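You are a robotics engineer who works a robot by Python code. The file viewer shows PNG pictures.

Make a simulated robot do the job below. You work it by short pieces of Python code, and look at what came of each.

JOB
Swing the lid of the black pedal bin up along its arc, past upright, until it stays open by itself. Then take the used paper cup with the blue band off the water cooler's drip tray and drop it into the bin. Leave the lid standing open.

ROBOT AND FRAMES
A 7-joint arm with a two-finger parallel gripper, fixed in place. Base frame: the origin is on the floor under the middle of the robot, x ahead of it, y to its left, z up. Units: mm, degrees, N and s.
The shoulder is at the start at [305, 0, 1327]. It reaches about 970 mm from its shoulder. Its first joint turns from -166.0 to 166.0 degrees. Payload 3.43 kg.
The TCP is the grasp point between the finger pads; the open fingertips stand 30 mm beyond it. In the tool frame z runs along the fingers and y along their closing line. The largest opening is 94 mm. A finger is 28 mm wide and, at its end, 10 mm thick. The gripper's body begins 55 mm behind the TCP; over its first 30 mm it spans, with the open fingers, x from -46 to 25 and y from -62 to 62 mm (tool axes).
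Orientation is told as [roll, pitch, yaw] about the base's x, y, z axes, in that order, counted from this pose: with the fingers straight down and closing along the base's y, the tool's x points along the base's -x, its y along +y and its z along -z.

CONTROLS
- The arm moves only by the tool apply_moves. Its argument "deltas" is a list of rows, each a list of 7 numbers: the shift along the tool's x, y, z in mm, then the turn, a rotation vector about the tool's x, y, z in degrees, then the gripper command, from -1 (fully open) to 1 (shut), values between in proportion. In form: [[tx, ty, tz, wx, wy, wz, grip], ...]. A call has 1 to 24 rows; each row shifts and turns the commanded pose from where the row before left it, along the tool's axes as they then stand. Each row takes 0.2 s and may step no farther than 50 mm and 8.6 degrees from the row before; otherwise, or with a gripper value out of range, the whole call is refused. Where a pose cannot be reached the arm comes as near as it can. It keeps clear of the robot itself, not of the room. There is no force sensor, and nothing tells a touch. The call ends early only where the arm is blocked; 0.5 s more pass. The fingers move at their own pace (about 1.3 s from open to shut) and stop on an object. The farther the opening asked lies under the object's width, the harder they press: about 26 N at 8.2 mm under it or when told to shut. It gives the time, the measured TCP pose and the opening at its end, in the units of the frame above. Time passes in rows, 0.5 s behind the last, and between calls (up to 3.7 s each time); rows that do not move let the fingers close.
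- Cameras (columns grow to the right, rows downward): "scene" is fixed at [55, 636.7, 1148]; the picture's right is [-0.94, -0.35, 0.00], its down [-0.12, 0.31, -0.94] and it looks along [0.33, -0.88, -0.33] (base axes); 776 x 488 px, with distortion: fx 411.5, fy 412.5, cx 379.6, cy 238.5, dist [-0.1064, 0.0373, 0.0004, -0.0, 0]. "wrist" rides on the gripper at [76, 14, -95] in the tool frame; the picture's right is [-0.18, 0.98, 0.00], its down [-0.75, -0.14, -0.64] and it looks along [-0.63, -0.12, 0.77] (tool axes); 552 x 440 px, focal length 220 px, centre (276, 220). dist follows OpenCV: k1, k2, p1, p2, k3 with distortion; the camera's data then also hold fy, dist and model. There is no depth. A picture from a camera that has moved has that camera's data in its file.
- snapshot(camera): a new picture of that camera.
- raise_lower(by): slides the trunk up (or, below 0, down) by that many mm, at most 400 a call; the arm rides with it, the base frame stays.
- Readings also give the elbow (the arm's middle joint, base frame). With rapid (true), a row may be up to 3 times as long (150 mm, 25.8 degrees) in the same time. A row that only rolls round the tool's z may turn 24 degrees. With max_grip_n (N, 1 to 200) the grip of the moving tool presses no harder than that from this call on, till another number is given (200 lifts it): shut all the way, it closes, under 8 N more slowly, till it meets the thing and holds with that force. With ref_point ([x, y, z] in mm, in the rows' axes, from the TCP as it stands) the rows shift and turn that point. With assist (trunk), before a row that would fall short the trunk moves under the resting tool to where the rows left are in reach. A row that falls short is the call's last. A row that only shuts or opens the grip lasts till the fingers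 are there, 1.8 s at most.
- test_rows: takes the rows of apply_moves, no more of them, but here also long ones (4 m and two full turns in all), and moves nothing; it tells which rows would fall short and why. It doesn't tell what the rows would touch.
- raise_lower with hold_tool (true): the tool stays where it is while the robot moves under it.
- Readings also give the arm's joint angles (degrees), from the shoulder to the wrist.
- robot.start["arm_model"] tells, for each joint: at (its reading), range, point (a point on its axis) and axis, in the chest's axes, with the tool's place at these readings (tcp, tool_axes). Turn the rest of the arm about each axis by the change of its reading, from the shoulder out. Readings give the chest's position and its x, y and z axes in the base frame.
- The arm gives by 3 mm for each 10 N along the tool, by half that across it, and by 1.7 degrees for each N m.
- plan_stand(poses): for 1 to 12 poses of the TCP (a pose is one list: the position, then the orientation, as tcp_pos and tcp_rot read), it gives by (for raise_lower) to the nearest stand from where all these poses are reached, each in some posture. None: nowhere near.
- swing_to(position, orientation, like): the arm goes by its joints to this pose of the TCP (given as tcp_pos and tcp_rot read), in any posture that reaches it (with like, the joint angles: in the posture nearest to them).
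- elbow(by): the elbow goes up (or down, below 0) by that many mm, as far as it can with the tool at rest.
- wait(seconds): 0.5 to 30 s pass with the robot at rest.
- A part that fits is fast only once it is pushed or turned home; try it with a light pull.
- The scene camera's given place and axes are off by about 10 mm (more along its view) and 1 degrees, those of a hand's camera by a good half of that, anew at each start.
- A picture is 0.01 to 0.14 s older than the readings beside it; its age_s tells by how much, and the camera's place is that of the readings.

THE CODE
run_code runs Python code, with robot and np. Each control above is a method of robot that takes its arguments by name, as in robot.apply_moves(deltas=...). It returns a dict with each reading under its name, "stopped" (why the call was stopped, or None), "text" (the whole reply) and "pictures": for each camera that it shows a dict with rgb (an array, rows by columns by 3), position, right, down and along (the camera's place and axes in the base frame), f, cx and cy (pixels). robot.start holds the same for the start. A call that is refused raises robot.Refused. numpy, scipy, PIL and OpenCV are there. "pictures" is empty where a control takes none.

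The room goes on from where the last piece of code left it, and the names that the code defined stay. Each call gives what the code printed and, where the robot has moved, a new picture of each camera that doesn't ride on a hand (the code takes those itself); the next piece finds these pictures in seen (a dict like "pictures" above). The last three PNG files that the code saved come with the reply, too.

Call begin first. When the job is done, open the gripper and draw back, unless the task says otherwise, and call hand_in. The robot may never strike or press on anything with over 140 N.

Request:
begin()

```text
The code runs in /workdir/runs/start0.
time_s: 0.0
tcp_pos: [261.7, -335.3, 937.3]
tcp_rot: [0.0, -0.1, -0.1]
opening: 93.9
joint angles: [-7.4, -42.0, 79.7, 131.7, 46.1, -113.9, -46.0]
elbow: [48.4, -69.1, 1025.7]
trunk travel left (down, up): [-442.0, 48.0]
chest position: [306.7, -2.4, 1326.5]
chest axes: [[1.0, 0.0, -0.0008], [0.0, 1.0, 0.0003], [0.0008, -0.0003, 1.0]]
at 0 s; pictures: scene
```

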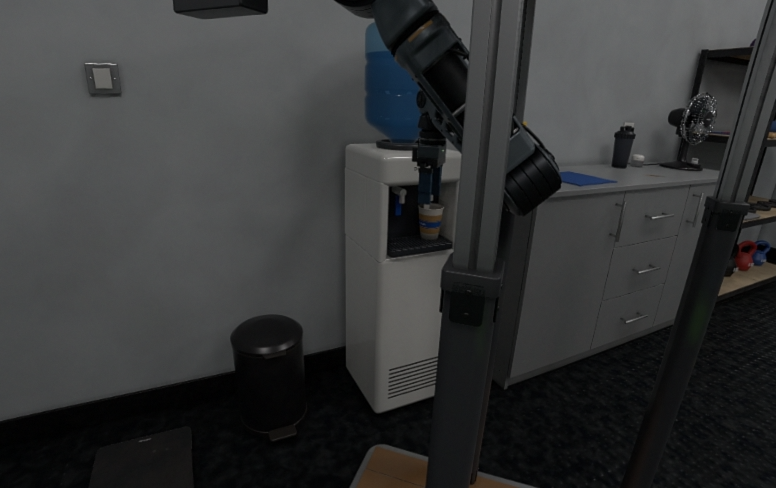

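```python
from PIL import Image
import pprint
s=robot.start
for k,v in s.items():
    if k!='pictures': print(k, v)
for k,v in s['pictures'].items():
    print(k,{a:b for a,b in v.items() if a!='rgb'})
r=robot.snapshot(camera='wrist')
print(r.keys())
p=r['pictures']['wrist']
print({a:b for a,b in p.items() if a!='rgb'})
Image.fromarray(p['rgb']).resize((1104,880),Image.LANCZOS).save('w0.png')
Image.fromarray(s['pictures']['scene']['rgb']).resize((1552,976),Image.LANCZOS).save('s0.png')
```

```text
stopped None
text time_s: 0.0
tcp_pos: [261.7, -335.3, 937.3]
tcp_rot: [0.0, -0.1, -0.1]
opening: 93.9
joint angles: [-7.4, -42.0, 79.7, 131.7, 46.1, -113.9, -46.0]
elbow: [48.4, -69.1, 1025.7]
trunk travel left (down, up): [-442.0, 48.0]
chest position: [306.7, -2.4, 1326.5]
chest axes: [[1.0, 0.0, -0.0008], [0.0, 1.0, 0.0003], [0.0008, -0.0003, 1.0]]
time_s 0.0
tcp_pos [261.7, -335.3, 937.3]
tcp_rot [0.0, -0.1, -0.1]
opening 93.9
joint angles [-7.4, -42.0, 79.7, 131.7, 46.1, -113.9, -46.0]
elbow [48.4, -69.1, 1025.7]
trunk travel left (down, up) [-442.0, 48.0]
chest position [306.7, -2.4, 1326.5]
chest axes [[1.0, 0.0, -0.0008], [0.0, 1.0, 0.0003], [0.0008, -0.0003, 1.0]]
arm_model {'at': [-7.43, -42.04, 79.67, 131.7, 46.08, -113.86, -45.99], 'range': [[-164.0, 164.0], [-84.0, 124.0], [-147.0, 147.0], [2.0, 147.0], [-164.0, 164.0], [-115.0, 115.0], [-172.0, 172.0]], 'point': [[-1.1, 0.4, 101.1], [-1.0, 0.4, 1.1], [-81.2, -10.1, -88.7], [-258.1, -72.0, -302.9], [-198.1, -174.6, -281.4], [-43.9, -334.4, -183.0], [-43.8, -334.4, -253.0]], 'axis': [[0.0008, -0.0003, -1.0], [0.1293, -0.9916, 0.0004], [-0.6634, -0.0868, -0.7432], [-0.7018, -0.2722, 0.6583], [0.6351, -0.6577, 0.4051], [-0.7193, -0.6947, -0.0004], [0.0008, -0.0002, -1.0]], 'slides': [False, False, False, False, False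, False, False], 'tcp': [-43.7, -334.4, -388.0], 'tool_axes': [[-1.0, 0.0, -0.0008], [0.0, 1.0, -0.0002], [0.0008, -0.0002, -1.0]]}
scene {'position': array([  55. ,  636.7, 1148. ]), 'right': array([-0.9364, -0.351 ,  0.    ]), 'down': array([-0.1167,  0.3114, -0.9431]), 'along': array([ 0.3311, -0.8831, -0.3326]), 'f': 411.5, 'cx': 379.6, 'cy': 238.5, 'fy': 412.5, 'dist': array([-0.1064,  0.0373,  0.0004, -0.    ,  0.    ]), 'model': 'radial', 'age_s': 0.1}
wrist {'position': array([ 186.5, -321.3, 1031.9]), 'right': array([0.1831, 0.9831, 0.0016]), 'down': array([ 0.7546, -0.1415,  0.6408]), 'along': array([ 0.6301, -0.1162, -0.7677]), 'f': 220.3, 'cx': 276.0, 'cy': 220.0, 'age_s': 0.112}
dict_keys(['stopped', 'text', 'taken', 'pictures'])
{'position': array([ 186.5, -321.3, 1031.9]), 'right': array([0.1831, 0.9831, 0.0016]), 'down': array([ 0.7546, -0.1415,  0.6408]), 'along': array([ 0.6301, -0.1162, -0.7677]), 'f': 220.3, 'cx': 276.0, 'cy': 220.0, 'age_s': 0.112}
at 0 s; pictures: w0.png, s0.png
```

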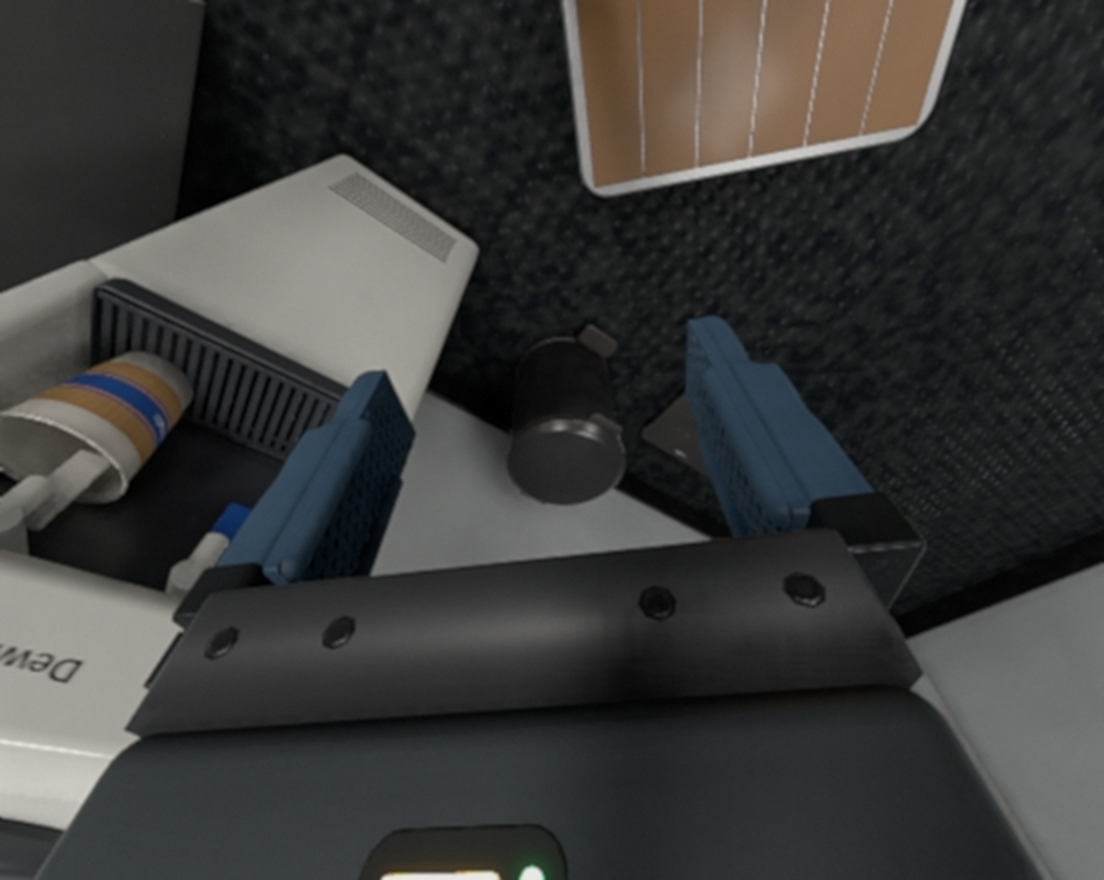

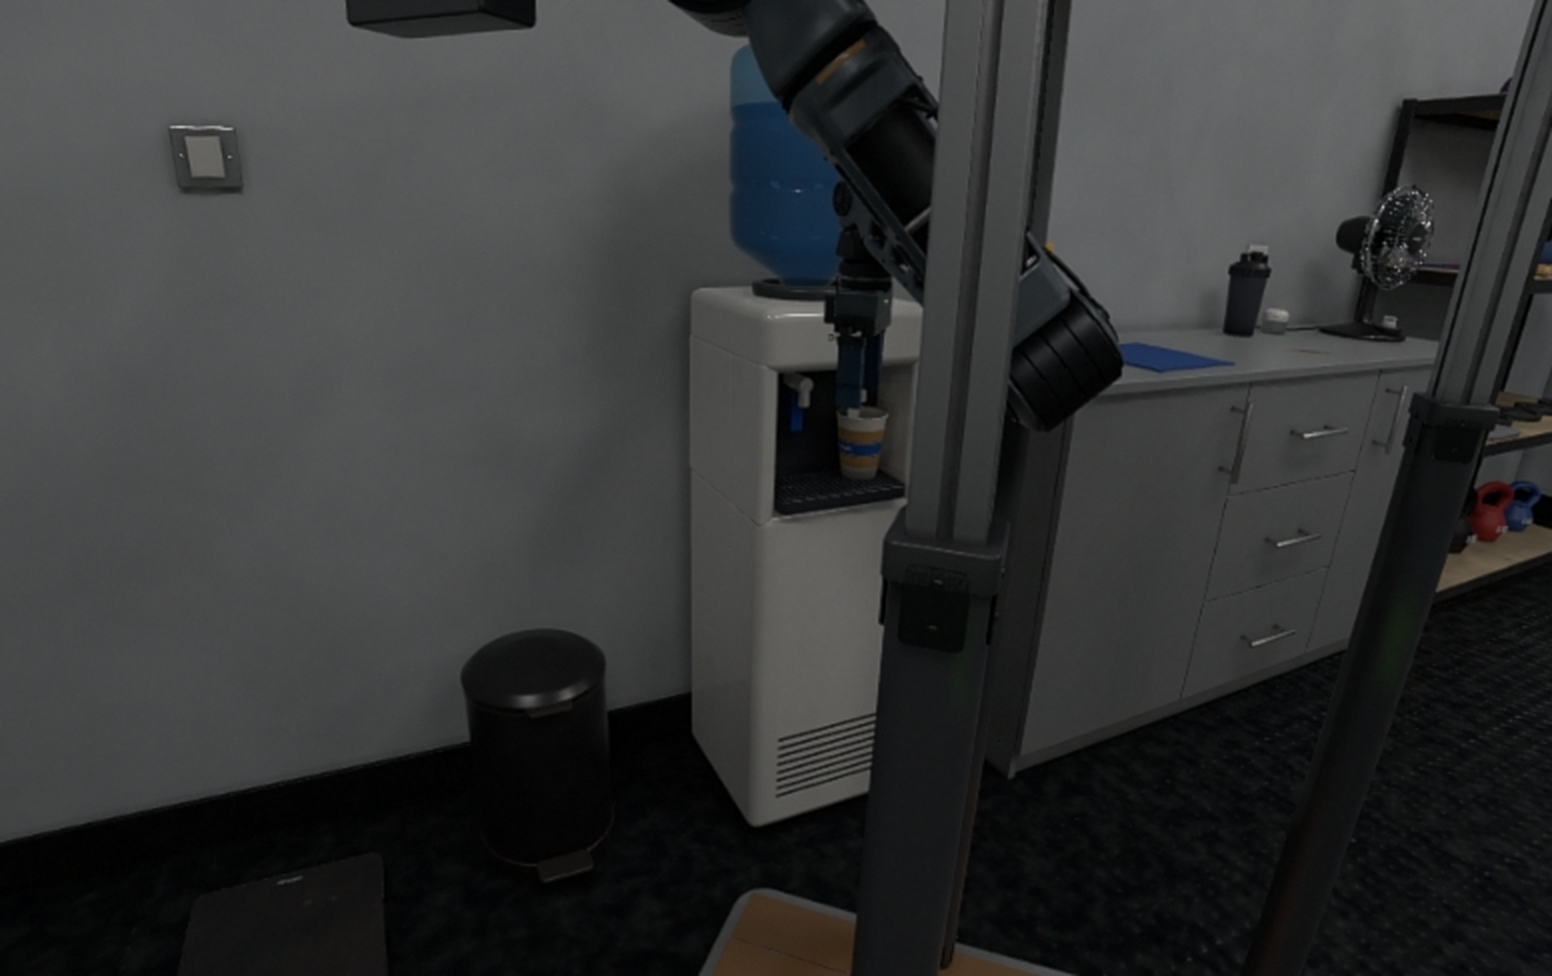

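```python
import cv2
from scipy.spatial.transform import Rotation as Rot
np.set_printoptions(precision=1,suppress=True,linewidth=150)
def ray(p,u,v):
    fy=p.get('fy',p['f'])
    if 'dist' in p and p['dist'] is not None:
        K=np.array([[p['f'],0,p['cx']],[0,fy,p['cy']],[0,0,1]],float)
        x,y=cv2.undistortPoints(np.array([[[u,v]]],float),K,np.array(p['dist'],float))[0,0]
    else:
        x=(u-p['cx'])/p['f'];y=(v-p['cy'])/fy
    d=x*np.array(p['right'])+y*np.array(p['down'])+np.array(p['along'])
    return np.array(p['position'],float),d/np.linalg.norm(d)
def proj(p,P):
    P=np.atleast_2d(np.array(P,float))-np.array(p['position'])
    c=np.stack([P@p['right'],P@p['down'],P@p['along']],1)
    fy=p.get('fy',p['f'])
    K=np.array([[p['f'],0,p['cx']],[0,fy,p['cy']],[0,0,1]],float)
    dist=np.array(p['dist'],float) if 'dist' in p else np.zeros(5)
    return cv2.projectPoints(c,np.zeros(3),np.zeros(3),K,dist)[0][:,0]
def tri(*obs):
    A=np.zeros((3,3));b=np.zeros(3);rs=[]
    for p,u,v in obs:
        o,d=ray(p,u,v);M=np.eye(3)-np.outer(d,d);A+=M;b+=M@o;rs.append((o,M))
    X=np.linalg.solve(A,b)
    return X,[round(float(np.linalg.norm(M@(X-o))),1) for o,M in rs]
def onz(p,u,v,z):
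    o,d=ray(p,u,v);return o+d*(z-o[2])/d[2]
def crop(p,box,name,k=4,gamma=1.0):
    im=p['rgb'].astype(float)/255
    im=(255*im**gamma).astype(np.uint8)
    x0,y0,x1,y1=box
    Image.fromarray(im).crop(box).resize(((x1-x0)*k,(y1-y0)*k),Image.BICUBIC).save(name)
S0=s['pictures']['scene'];W0=p
print('pedal',tri((S0,283,432),(W0,298.5,170)))
print('tab',tri((S0,275,355),(W0,303,210)))
print('lid top',tri((S0,267,330),(W0,283,232)))
print('cup bottom',tri((S0,430,236),(W0,78,190)))
print('cup top',tri((S0,431.5,206),(W0,32,227)))
print('cooler corner', tri((S0,378,412),(W0,238.5,123)), onz(S0,378,412,0),onz(W0,238.5,123,0))
print('cooler corner2', onz(W0,172,77,0), onz(S0,346,367,0))
print('wall', onz(S0,0,445,0),onz(S0,330,368,0))
print('platform',onz(S0,379,445,100),tri((S0,379,445),(W0,297,97)))
crop(S0,(200,290,340,460),'a.png',6,0.55)
crop(W0,(230,140,350,270),'b.png',7,0.55)
crop(S0,(340,130,480,290),'c.png',6,0.8)
```

```text
pedal (array([ 753.6, -299.7,    2.5]), [25.6, 25.6])
tab (array([ 762.5, -309.9,  324.8]), [21.6, 21.6])
lid top (array([ 860.8, -409.5,  337.4]), [24.1, 24.1])
cup bottom (array([ 364.3, -756.6,  653.9]), [16.6, 16.6])
cup top (array([ 366.3, -762.5,  763.3]), [15.7, 15.7])
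cooler corner (array([ 476.3, -537.8,   -9.1]), [25.0, 25.0]) [ 499.  -529.9    0. ] [ 448.5 -538.7    0. ]
cooler corner2 [ 233.4 -746.9    0. ] [ 732.8 -742.2    0. ]
wall [1692.6  139.4    0. ] [ 796.4 -709.8    0. ]
platform [ 404.8 -290.6  100. ] (array([ 384.1, -273.4,  118.9]), [13.9, 13.9])
at 0 s; pictures: a.png, b.png, c.png
```

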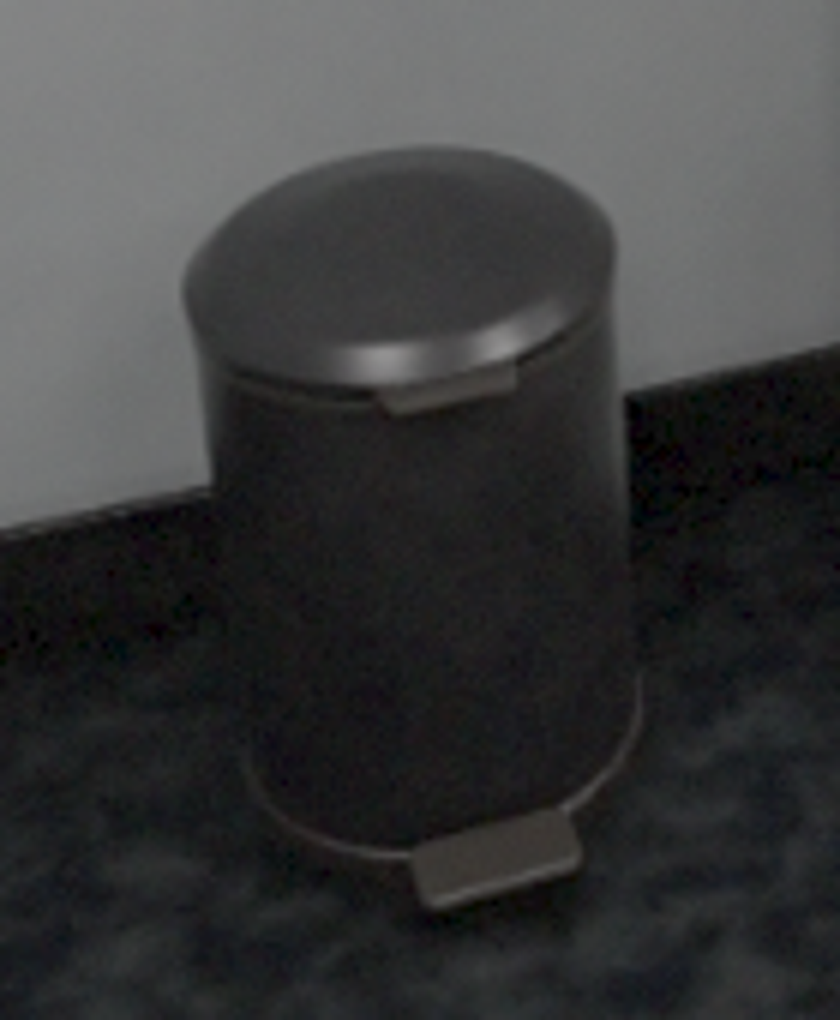

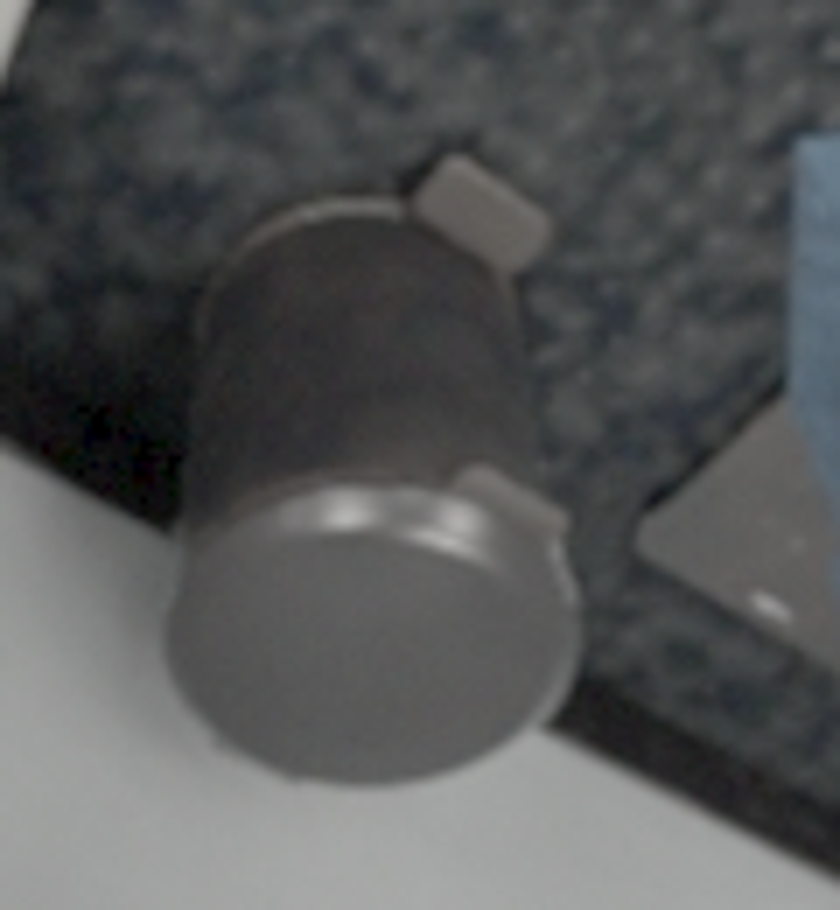

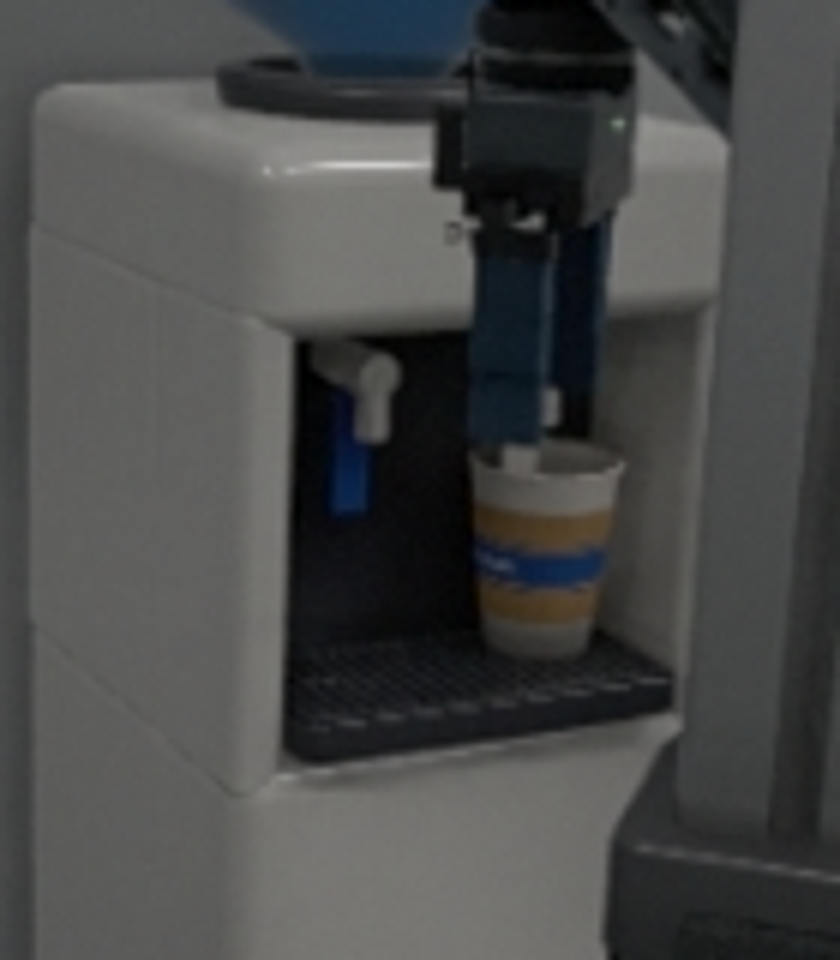

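```python
R0=np.diag([-1.,1,-1])
def rpy2R(r): return Rot.from_euler('xyz',r,degrees=True).as_matrix()@R0
def R2rpy(R): return Rot.from_matrix(R@R0.T).as_euler('xyz',degrees=True)
ST={'r':s,'grip':-1.0}
def upd(r):
    if 'tcp_pos' in r: ST['r']=r
    return r
def cur():
    r=ST['r'];return np.array(r['tcp_pos'],float),rpy2R(r['tcp_rot'])
def rows_for(poses,grip,start=None,step=40,ang=7):
    P,R=start if start is not None else cur()
    rows=[]
    for it in poses:
        P1,R1=np.array(it[0],float),it[1]
        g=it[2] if len(it)>2 else grip
        rv=Rot.from_matrix(R.T@R1).as_rotvec()
        n=int(max(1,np.ceil(np.linalg.norm(P1-P)/step),np.ceil(np.degrees(np.linalg.norm(rv))/ang)))
        Pa,Ra=P,R
        for i in range(1,n+1):
            Pi=Pa+(P1-Pa)*i/n;Ri=Ra@Rot.from_rotvec(rv*i/n).as_matrix()
            rows.append([*map(float,R.T@(Pi-P)),*map(float,np.degrees(rv/n)),float(g)])
            P,R=Pi,Ri
    return rows
def show(r):
    print({k:r.get(k) for k in ['stopped','time_s','tcp_pos','tcp_rot','opening','joint angles','elbow','chest position','trunk travel left (down, up)']})
def go(poses,grip=None,step=40,ang=7,quiet=False,**kw):
    if grip is None: grip=ST['grip']
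    rows=rows_for(poses,grip,step=step,ang=ang)
    ST['grip']=rows[-1][6]
    for i in range(0,len(rows),24):
        r=upd(robot.apply_moves(deltas=rows[i:i+24],**kw))
        if r['stopped']: print('STOPPED',r['text']);break
    if not quiet: show(r)
    return r
def test(poses,step=40,ang=7,start=None):
    rows=rows_for(poses,ST['grip'],step=step,ang=ang,start=start)
    r=robot.test_rows(deltas=rows);print(len(rows),r['text']);return r
PICS={}
def snap(name,cam='wrist',k=2,gamma=0.7):
    p=robot.snapshot(camera=cam)['pictures'][cam];p['tcp']=cur();PICS[name]=p
    h,w=p['rgb'].shape[:2];crop(p,(0,0,w,h),name+'.png',k,gamma);return p
W0['tcp']=cur();PICS['w0']=W0
print(rpy2R([0,0,0]))
test([((560,-200,850),rpy2R([0,0,-40]))])
print(robot.plan_stand(poses=[[760,-310,340,0,-45,-45],[850,-400,600,0,-45,-45],[365,-760,720,0,-80,-45]])['text'])
print(onz(S0,450,487,119),onz(S0,640,487,119))
```

```text
[[-1.  0.  0.]
 [ 0.  1.  0.]
 [ 0.  0. -1.]]
9 every row is in reach
by: -400.0
[ 157.1 -200.1  119. ] [-358.  -371.4  119. ]
at 0 s; pictures: scene
```

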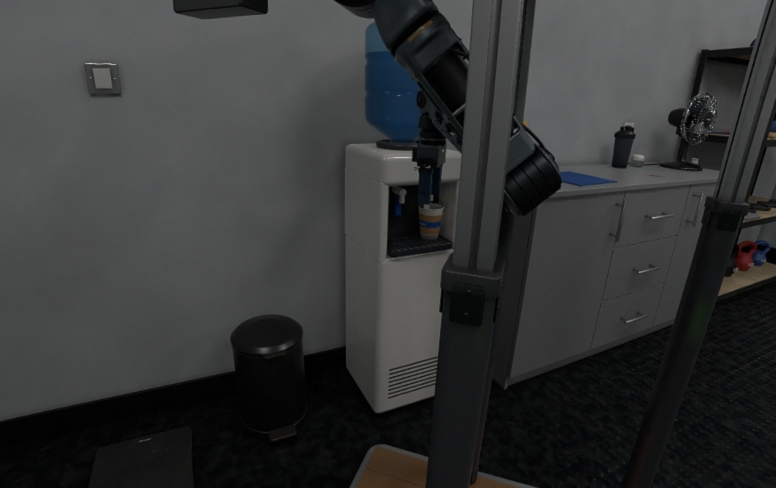

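```python
go([((420,-280,900),rpy2R([0,0,-45]))]);snap('w1')
go([((600,-220,780),rpy2R([0,0,-45]))]);snap('w2')
```

```text
{'stopped': None, 'time_s': 1.9, 'tcp_pos': [420.7, -278.0, 899.8], 'tcp_rot': [-0.3, 0.0, -45.1], 'opening': 93.9, 'joint angles': [-26.6, -39.3, 67.4, 133.5, 38.5, -111.0, 25.7], 'elbow': [105.7, -142.9, 1006.7], 'chest position': [306.9, -2.5, 1326.6], 'trunk travel left (down, up)': [-442.0, 48.0]}
{'stopped': None, 'time_s': 4.2, 'tcp_pos': [600.7, -220.2, 781.1], 'tcp_rot': [0.1, 0.0, -45.0], 'opening': 93.9, 'joint angles': [-58.0, -26.7, 71.2, 110.2, 25.6, -99.8, 38.5], 'elbow': [246.6, -162.0, 962.7], 'chest position': [307.2, -2.4, 1326.0], 'trunk travel left (down, up)': [-442.0, 48.0]}
at 4 s; pictures: scene, w1.png, w2.png
```

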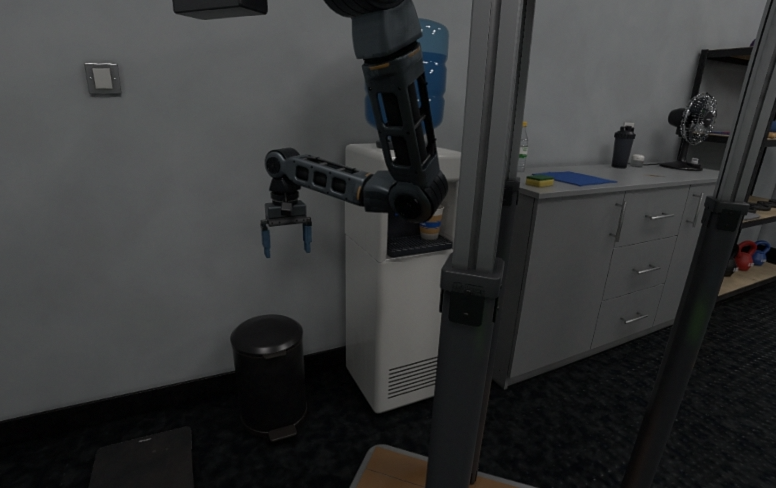

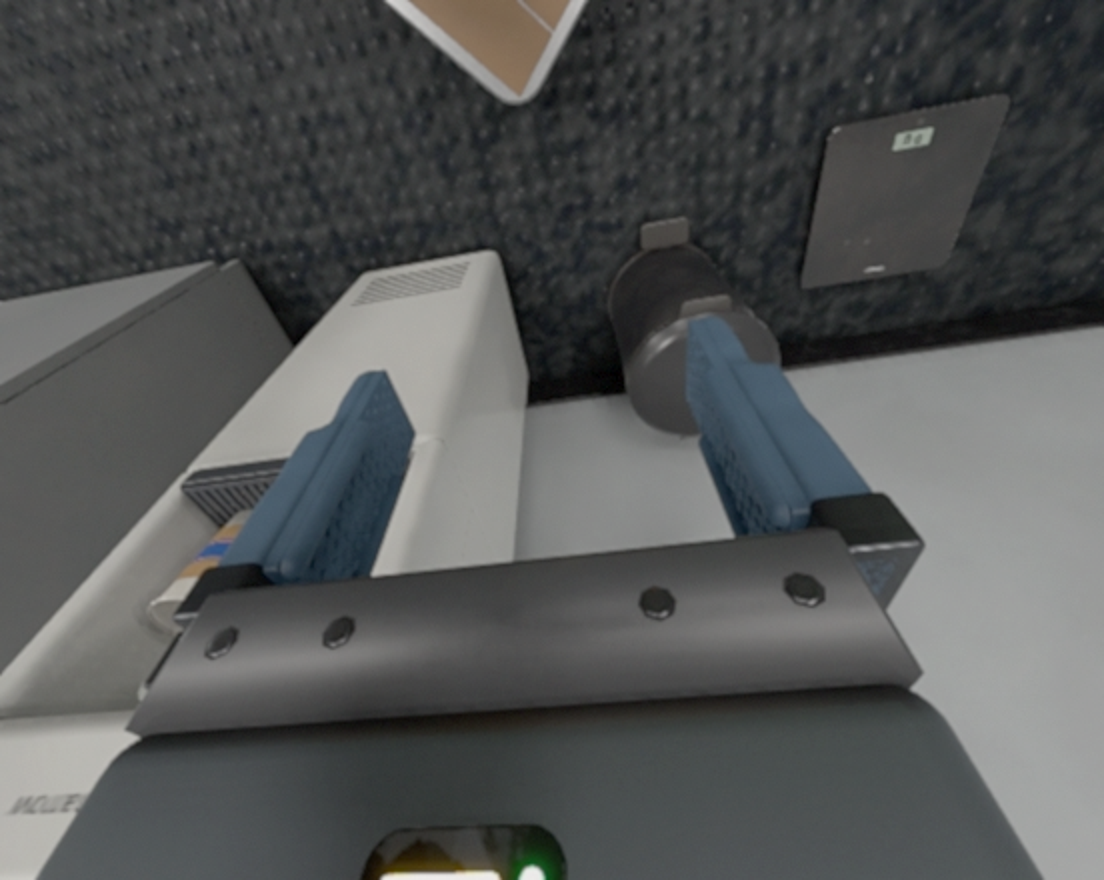

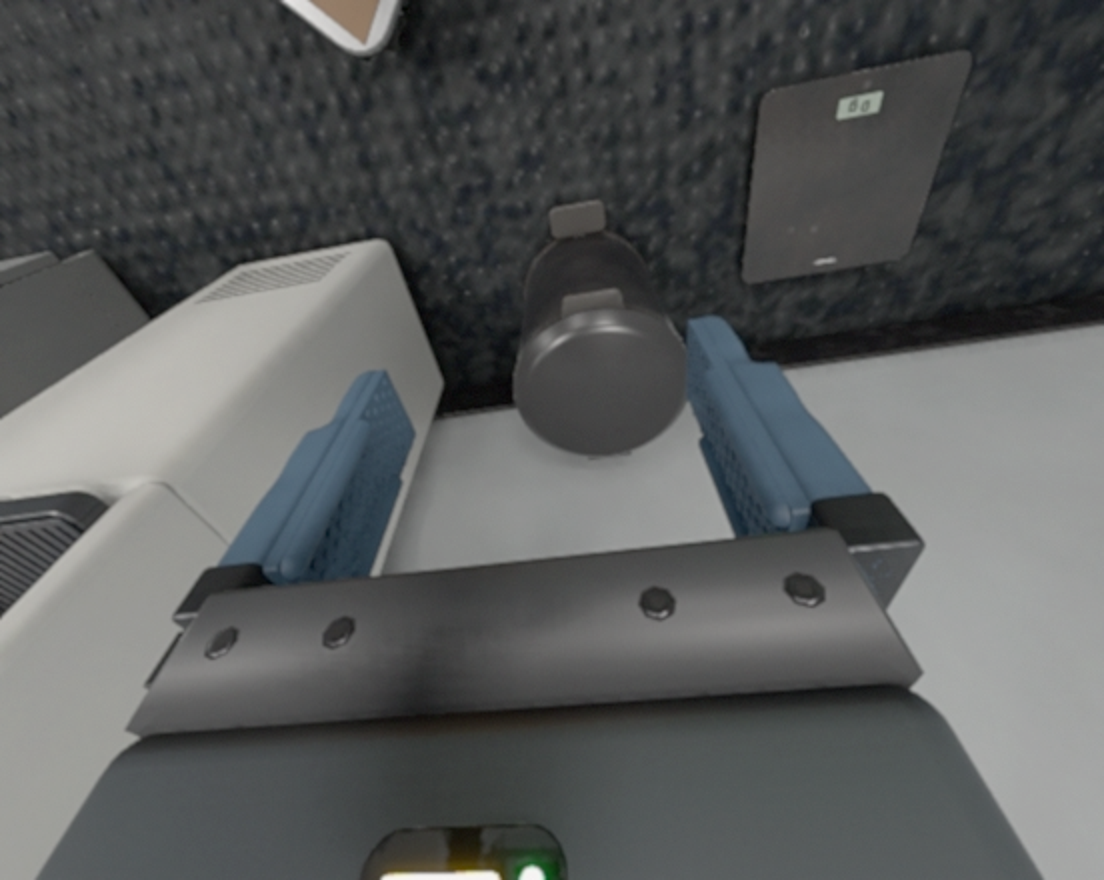

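```python
r=upd(robot.raise_lower(by=-250));show(r);snap('w3')
go([((700,-150,500),rpy2R([0,0,-70]))]);snap('w4')
```

```text
{'stopped': None, 'time_s': 7.7, 'tcp_pos': [600.6, -221.3, 530.9], 'tcp_rot': [0.0, 0.0, -45.0], 'opening': 93.9, 'joint angles': [-58.0, -26.8, 71.0, 109.9, 25.6, -99.4, 38.5], 'elbow': [247.7, -163.5, 713.7], 'chest position': [306.9, -0.2, 1078.5], 'trunk travel left (down, up)': [-192.0, 298.0]}
{'stopped': None, 'time_s': 9.0, 'tcp_pos': [698.8, -147.8, 502.1], 'tcp_rot': [-0.3, 0.4, -69.8], 'opening': 93.9, 'joint angles': [-90.0, -14.4, 97.6, 97.7, 14.6, -99.7, 64.5], 'elbow': [343.2, -106.3, 685.6], 'chest position': [306.2, 0.2, 1076.0], 'trunk travel left (down, up)': [-192.0, 298.0]}
at 9 s; pictures: scene, w3.png, w4.png
```

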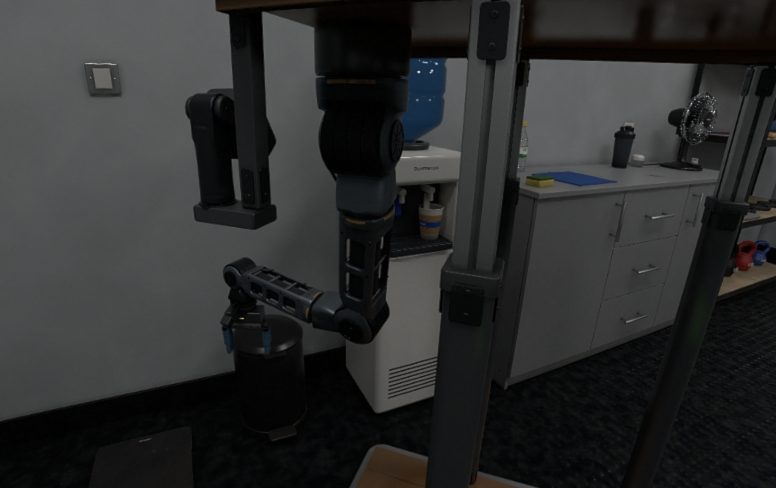

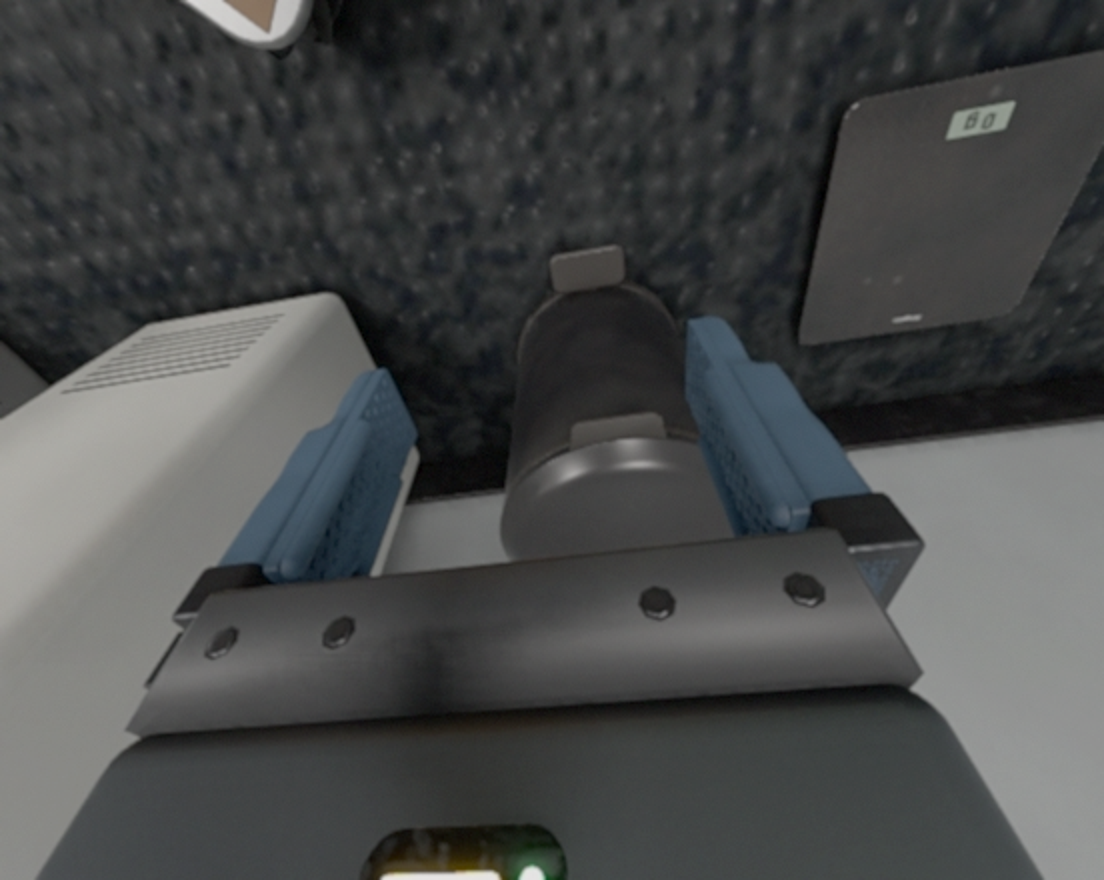

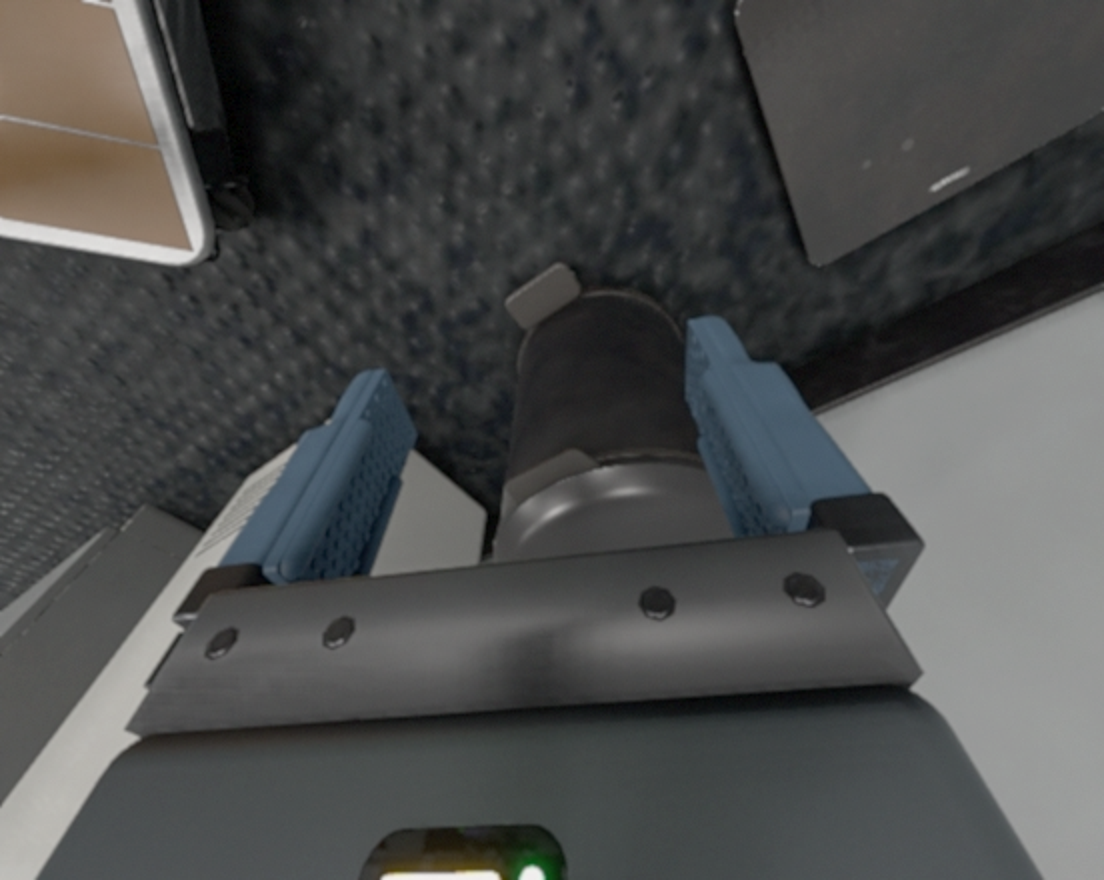

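```python
go([((690,-260,480),rpy2R([0,-30,-45]))]);snap('w5')
go([((790,-360,520),rpy2R([0,-10,-45]))]);snap('w6')
go([((660,-380,500),rpy2R([0,-25,-10]))]);snap('w7')
```

```text
{'stopped': None, 'time_s': 10.6, 'tcp_pos': [690.4, -259.7, 477.6], 'tcp_rot': [0.4, -30.3, -45.0], 'opening': 93.9, 'joint angles': [-62.0, -25.6, 65.6, 98.6, 1.4, -65.8, 47.8], 'elbow': [261.1, -156.2, 704.9], 'chest position': [307.7, -0.1, 1076.2], 'trunk travel left (down, up)': [-192.0, 298.0]}
{'stopped': None, 'time_s': 12.3, 'tcp_pos': [789.8, -362.1, 519.7], 'tcp_rot': [0.2, -10.1, -45.1], 'opening': 93.9, 'joint angles': [-106.1, -42.1, 105.7, 69.7, 34.4, -76.7, 37.2], 'elbow': [418.7, -256.1, 785.5], 'chest position': [308.0, -0.4, 1076.0], 'trunk travel left (down, up)': [-192.0, 298.0]}
{'stopped': None, 'time_s': 14.7, 'tcp_pos': [660.1, -379.9, 500.8], 'tcp_rot': [-0.1, -24.8, -10.2], 'opening': 93.9, 'joint angles': [-66.4, -37.3, 81.8, 89.4, 40.5, -59.8, -8.3], 'elbow': [247.8, -235.2, 754.6], 'chest position': [307.6, -0.4, 1076.0], 'trunk travel left (down, up)': [-192.0, 298.0]}
at 15 s; pictures: scene, w5.png, w6.png, w7.png
```

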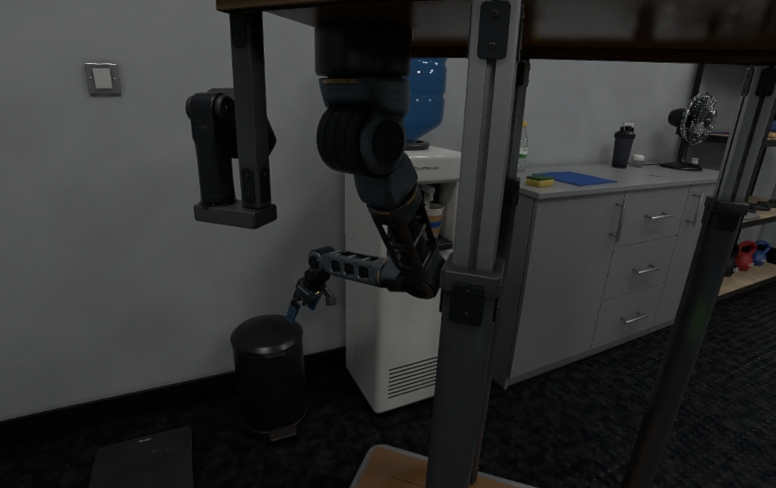

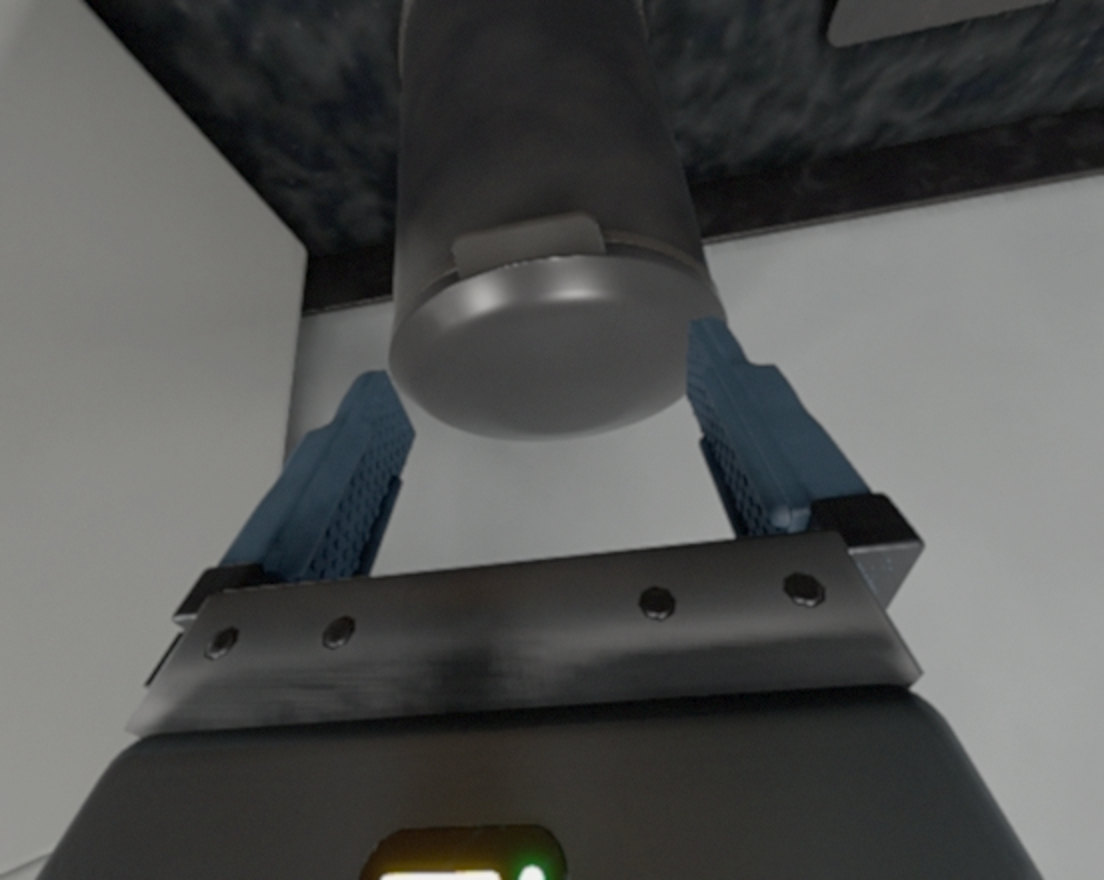

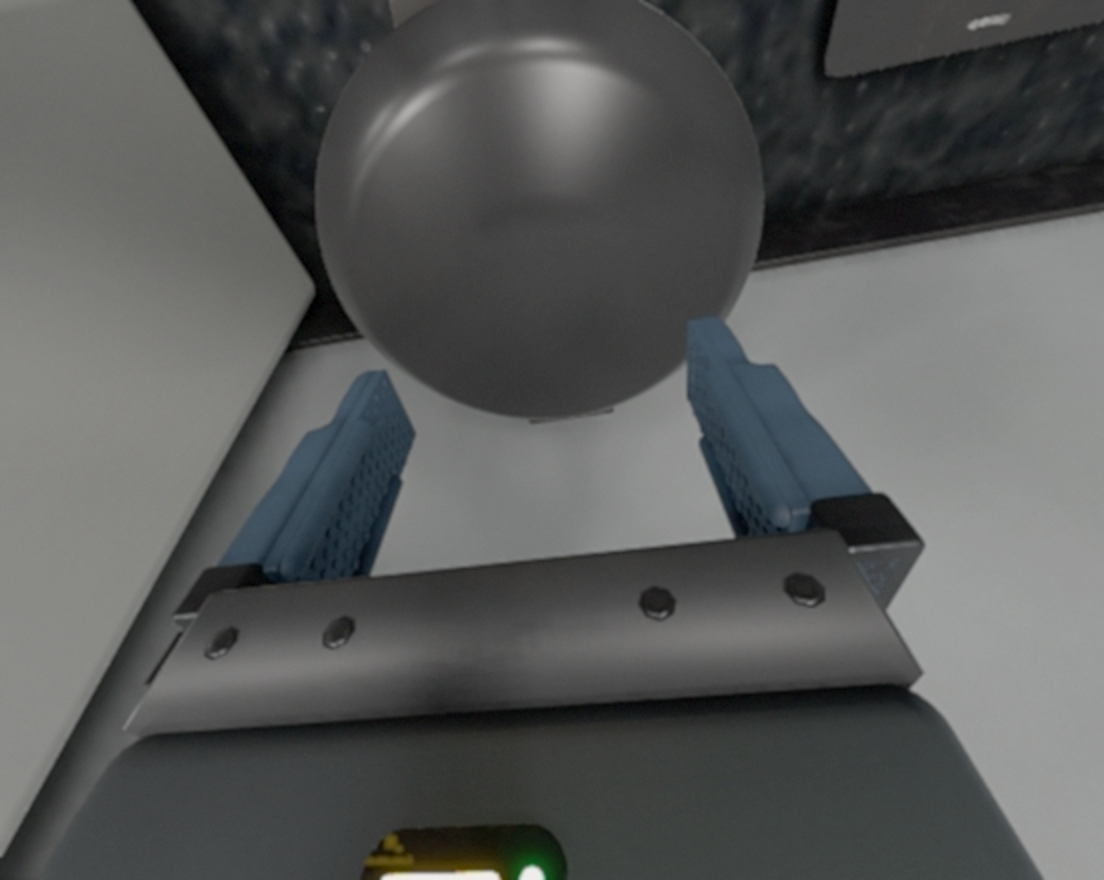

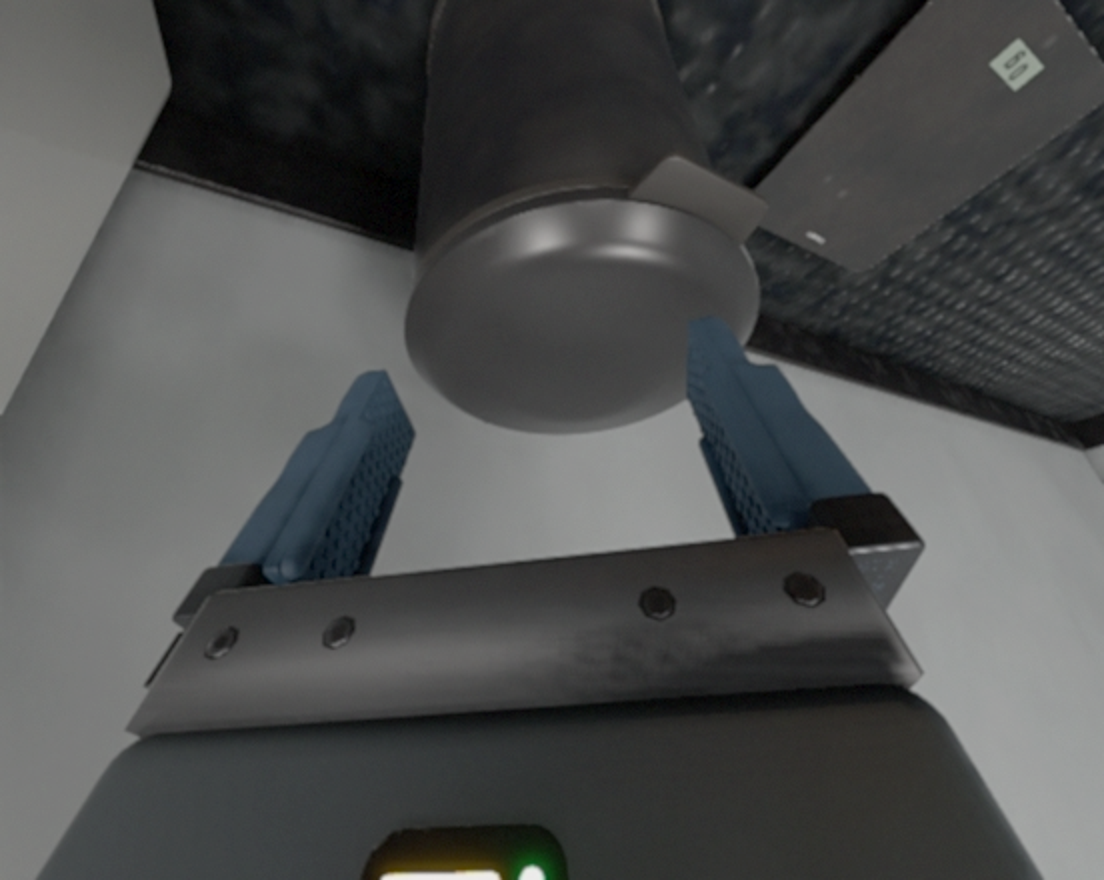

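```python
from scipy.optimize import least_squares
OBS={
'tabL':dict(w2=(563,297),w3=(571,424),w5=(453,239),w7=(674,154),w1=(682,303)),
'tabR':dict(w2=(620,289),w3=(660,411),w5=(592,210),w7=(768,204),w1=(729,294),w4=(574,447)),
'pedL':dict(w1=(641,224),w2=(549,208),w3=(550,256),w4=(504,301),w0=(590,323)),
'pedR':dict(w1=(687,217),w2=(603,199),w3=(621,244),w4=(560,262),w0=(617,343)),
'logo':dict(w1=(875,269),w2=(825,261),w3=(907,319),w4=(950,180),w6=(989,21),w7=(816,238),w0=(681,454)),
'disp':dict(w1=(913,139),w2=(860,105),w3=(980,120),w7=(1016,64)),
'coolB':dict(w1=(529,377),w2=(444,385),w3=(418,455),w4=(487,512),w5=(307,251),w6=(315,289),w7=(172,83)),
'hL':dict(w6=(530,422),w2=(588,458)),'hR':dict(w6=(613,411),w2=(632,452)),
}
def corr(p,x):
    q=dict(p);C=np.stack([p['right'],p['down'],p['along']],1)
    q['position']=np.array(p['position'])+C@x[:3]
    C2=C@Rot.from_rotvec(np.radians(x[3:6])).as_matrix()
    q['right'],q['down'],q['along']=C2.T
    return q
for n,o in OBS.items(): print(n,tri(*[(PICS[k],u/2,v/2) for k,(u,v) in o.items()]))
P,R=PICS['w5']['tcp']
FT={(14,-47,30):(386,371),(-14,-47,30):(415,433),(14,47,30):(688,320),(-14,47,30):(688,397)}
for t,uv in FT.items(): print(t,proj(PICS['w5'],P+R@np.array(t))*2,uv)
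def ba(OBS,useft=False):
    names=list(OBS)
    X0=np.array([tri(*[(PICS[k],u/2,v/2) for k,(u,v) in OBS[n].items()])[0] for n in names])
    def f(x):
        res=[x[:3]/5,x[3:6]/0.6]
        Q={k:corr(PICS[k],x[:6]) for k in PICS if k.startswith('w')}
        for i,n in enumerate(names):
            for k,(u,v) in OBS[n].items(): res.append((proj(Q[k],x[6+3*i:9+3*i])[0]-[u/2,v/2])/0.8)
        if useft:
            P,R=PICS['w5']['tcp']
            for t,uv in FT.items(): res.append((proj(Q['w5'],P+R@np.array(t))[0]-np.array(uv)/2)/2)
        return np.concatenate(res)
    so=least_squares(f,np.r_[np.zeros(6),X0.ravel()],loss='soft_l1')
    print('cam',np.round(so.x[:6],2).tolist(),'rms',np.sqrt(np.mean(so.fun**2)))
    PT={n:so.x[6+3*i:9+3*i] for i,n in enumerate(names)}
    for n in names: print(n,PT[n])
    return so.x[:6],PT
CX,PT=ba(OBS)
for t,uv in FT.items(): print(t,proj(corr(PICS['w5'],CX),P+R@np.array(t))*2,uv)
CX2,PT2=ba(OBS,True)
```

```text
tabL (array([ 689.7, -321.9,  355.9]), [1.4, 0.6, 2.5, 5.1, 5.9])
tabR (array([ 738.6, -275.4,  353.1]), [1.1, 1.8, 1.7, 3.9, 5.0, 1.9])
pedL (array([ 659.9, -311.5,   27. ]), [4.4, 2.3, 2.2, 0.4, 4.9])
pedR (array([ 727. , -249.1,   25.6]), [3.7, 3.5, 3.6, 2.2, 6.5])
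logo (array([1136.9,  -91.5,   27.8]), [6.7, 2.0, 0.8, 4.0, 4.4, 2.1, 5.2])
disp (array([971.5,  77.9,  25.3]), [4.3, 2.1, 1.1, 3.0])
coolB (array([ 666.8, -749.7,   16.6]), [1.8, 3.4, 3.9, 1.2, 2.0, 0.8, 3.7])
hL (array([ 882.4, -521.2,  345.9]), [2.0, 2.0])
hR (array([ 907.5, -448.8,  380.7]), [1.6, 1.6])
(14, -47, 30) [[398.1 363.2]] (386, 371)
(-14, -47, 30) [[429.4 430. ]] (415, 433)
(14, 47, 30) [[697.1 312.5]] (688, 320)
(-14, 47, 30) [[695.  390.5]] (688, 397)
cam [0.77, -6.9, -0.65, -0.42, 0.58, -0.17] rms 0.7202093035964712
tabL [ 693.  -316.9  351.3]
tabR [ 741.9 -271.5  347.7]
pedL [ 664.8 -305.3   29.9]
pedR [ 729.3 -241.6   34.1]
logo [1142.4  -81.9   25.2]
disp [977.2  88.2  17.4]
coolB [ 674.2 -740.6   21.5]
hL [ 882.2 -510.   351. ]
hR [ 919.  -450.4  367.5]
(14, -47, 30) [[391.4 380.9]] (386, 371)
(-14, -47, 30) [[422.9 445.5]] (415, 433)
(14, 47, 30) [[689.4 333.6]] (688, 320)
(-14, 47, 30) [[687.4 408.4]] (688, 397)
cam [1.75, -3.14, 0.49, -0.33, 0.57, -0.25] rms 0.720651839665578
tabL [ 694.2 -317.5  355.4]
tabR [ 742.8 -272.3  351.6]
pedL [ 666.  -306.6   34. ]
pedR [ 730.  -243.    38.5]
logo [1142.4  -83.8   27.8]
disp [976.4  85.5  21.8]
coolB [ 675.9 -741.3   24.4]
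hL [ 883.  -509.7  355.2]
hR [ 916.3 -447.9  375.4]
at 15 s; pictures: none, as the robot has not moved
```

```python
CX=CX2
def C(k): return corr(PICS[k],CX)
U=np.array([np.cos(np.radians(-47)),np.sin(np.radians(-47)),0]);V=np.array([-U[1],U[0],0]);Z=np.array([0,0,1.])
def uvz(P): return np.array([P@U,P@V,P[2]])
def B(u,v,z): return u*U+v*V+z*Z
for n in PT2: print(n,uvz(PT2[n]))
# lid outline
rim={'w6':[(316,200),(340,95),(352,320),(400,372),(470,408),(540,418),(620,404),(745,285),(764,200),(742,105),(690,35)],
'w2':[(514,385),(530,425),(600,454),(660,435),(685,395)],
'w7':[(405,330),(430,265),(500,217),(590,197),(760,295),(430,385)],
'w5':[(389,360),(420,308),(650,262),(710,298)]}
def f(x):
    return np.array([np.linalg.norm(onz(C(k),u/2,v/2,x[2])[:2]-x[:2])-x[3] for k in rim for u,v in rim[k]])
so=least_squares(f,[815,-400,355,115],loss='soft_l1');print(so.x,uvz(so.x[:3]),so.fun)
for k,u,v in [('w6',900,187),('w6',1100,160),('w5',900,145),('w2',900,322),('w7',300,170)]:
    print('skirt foot',uvz(onz(C(k),u/2,v/2,0)))
r=upd(robot.raise_lower(by=-150,hold_tool=True));show(r)
test([(B(850,430,500),rpy2R([0,-10,-100]))])
```

```text
tabL [705.6 291.2 355.4]
tabR [705.7 357.5 351.6]
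pedL [678.4 278.   34. ]
pedR [675.6 368.1  38.5]
logo [840.4 778.4  27.8]
disp [603.4 772.4  21.8]
coolB [1003.1  -11.2   24.4]
hL [975.  298.1 355.2]
hR [952.5 364.7 375.4]
[ 818.5 -396.1  357.4  123.4] [847.9 328.5 357.4] [-0.7 -0.4  0.4  1.1  0.7  0.   1.4  1.2  1.2  0.  -0.4  0.5 -3.7 -4.3  0.4 -5.3 -0.5  1.8  2.   1.3  0.3 -2.2 -0.4 -0.8 -0.1 -3.6]
skirt foot [1002.9  782.3    0. ]
skirt foot [1008.6 1023.9    0. ]
skirt foot [1017.2  802.5    0. ]
skirt foot [1006.1  985.4    0. ]
skirt foot [1061.8   97.9    0. ]
{'stopped': None, 'time_s': 17.6, 'tcp_pos': [658.9, -378.7, 501.9], 'tcp_rot': [0.0, -24.8, -10.2], 'opening': 93.9, 'joint angles': [-66.7, -44.7, 89.2, 108.1, 45.8, -77.3, 0.3], 'elbow': [229.9, -274.8, 639.9], 'chest position': [305.6, -0.7, 926.2], 'trunk travel left (down, up)': [-42.0, 448.0]}
13 every row is in reach
at 18 s; pictures: scene
```

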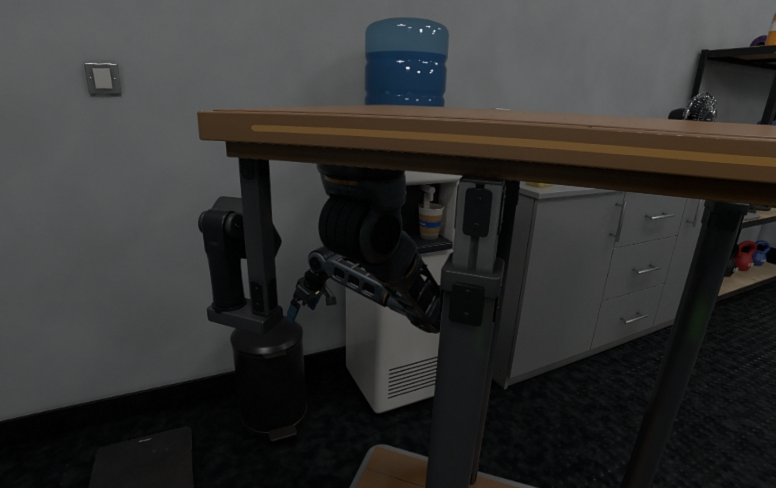

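```python
go([(B(850,430,520),rpy2R([0,-10,-100]))]);snap('w8')
test([(B(900,470,500),rpy2R([0,-10,-130]))])
```

```text
{'stopped': None, 'time_s': 20.6, 'tcp_pos': [894.5, -328.6, 519.0], 'tcp_rot': [0.1, -10.4, -100.0], 'opening': 93.9, 'joint angles': [-128.5, -54.9, 121.9, 61.8, 33.8, -97.4, 96.1], 'elbow': [544.5, -248.6, 714.5], 'chest position': [306.1, -1.0, 925.1], 'trunk travel left (down, up)': [-42.0, 448.0]}
5 would fall short: row 5 (row 5: the arm is stretched; short by 9.0 mm and 4.0 degrees; no clear posture reaches the last pose from here; it does with the tool turned by [3.0, -30.0, 4.0] degrees about the base axes; with assist the robot looks for a place from which the rows are in reach)
at 21 s; pictures: scene, w8.png
```

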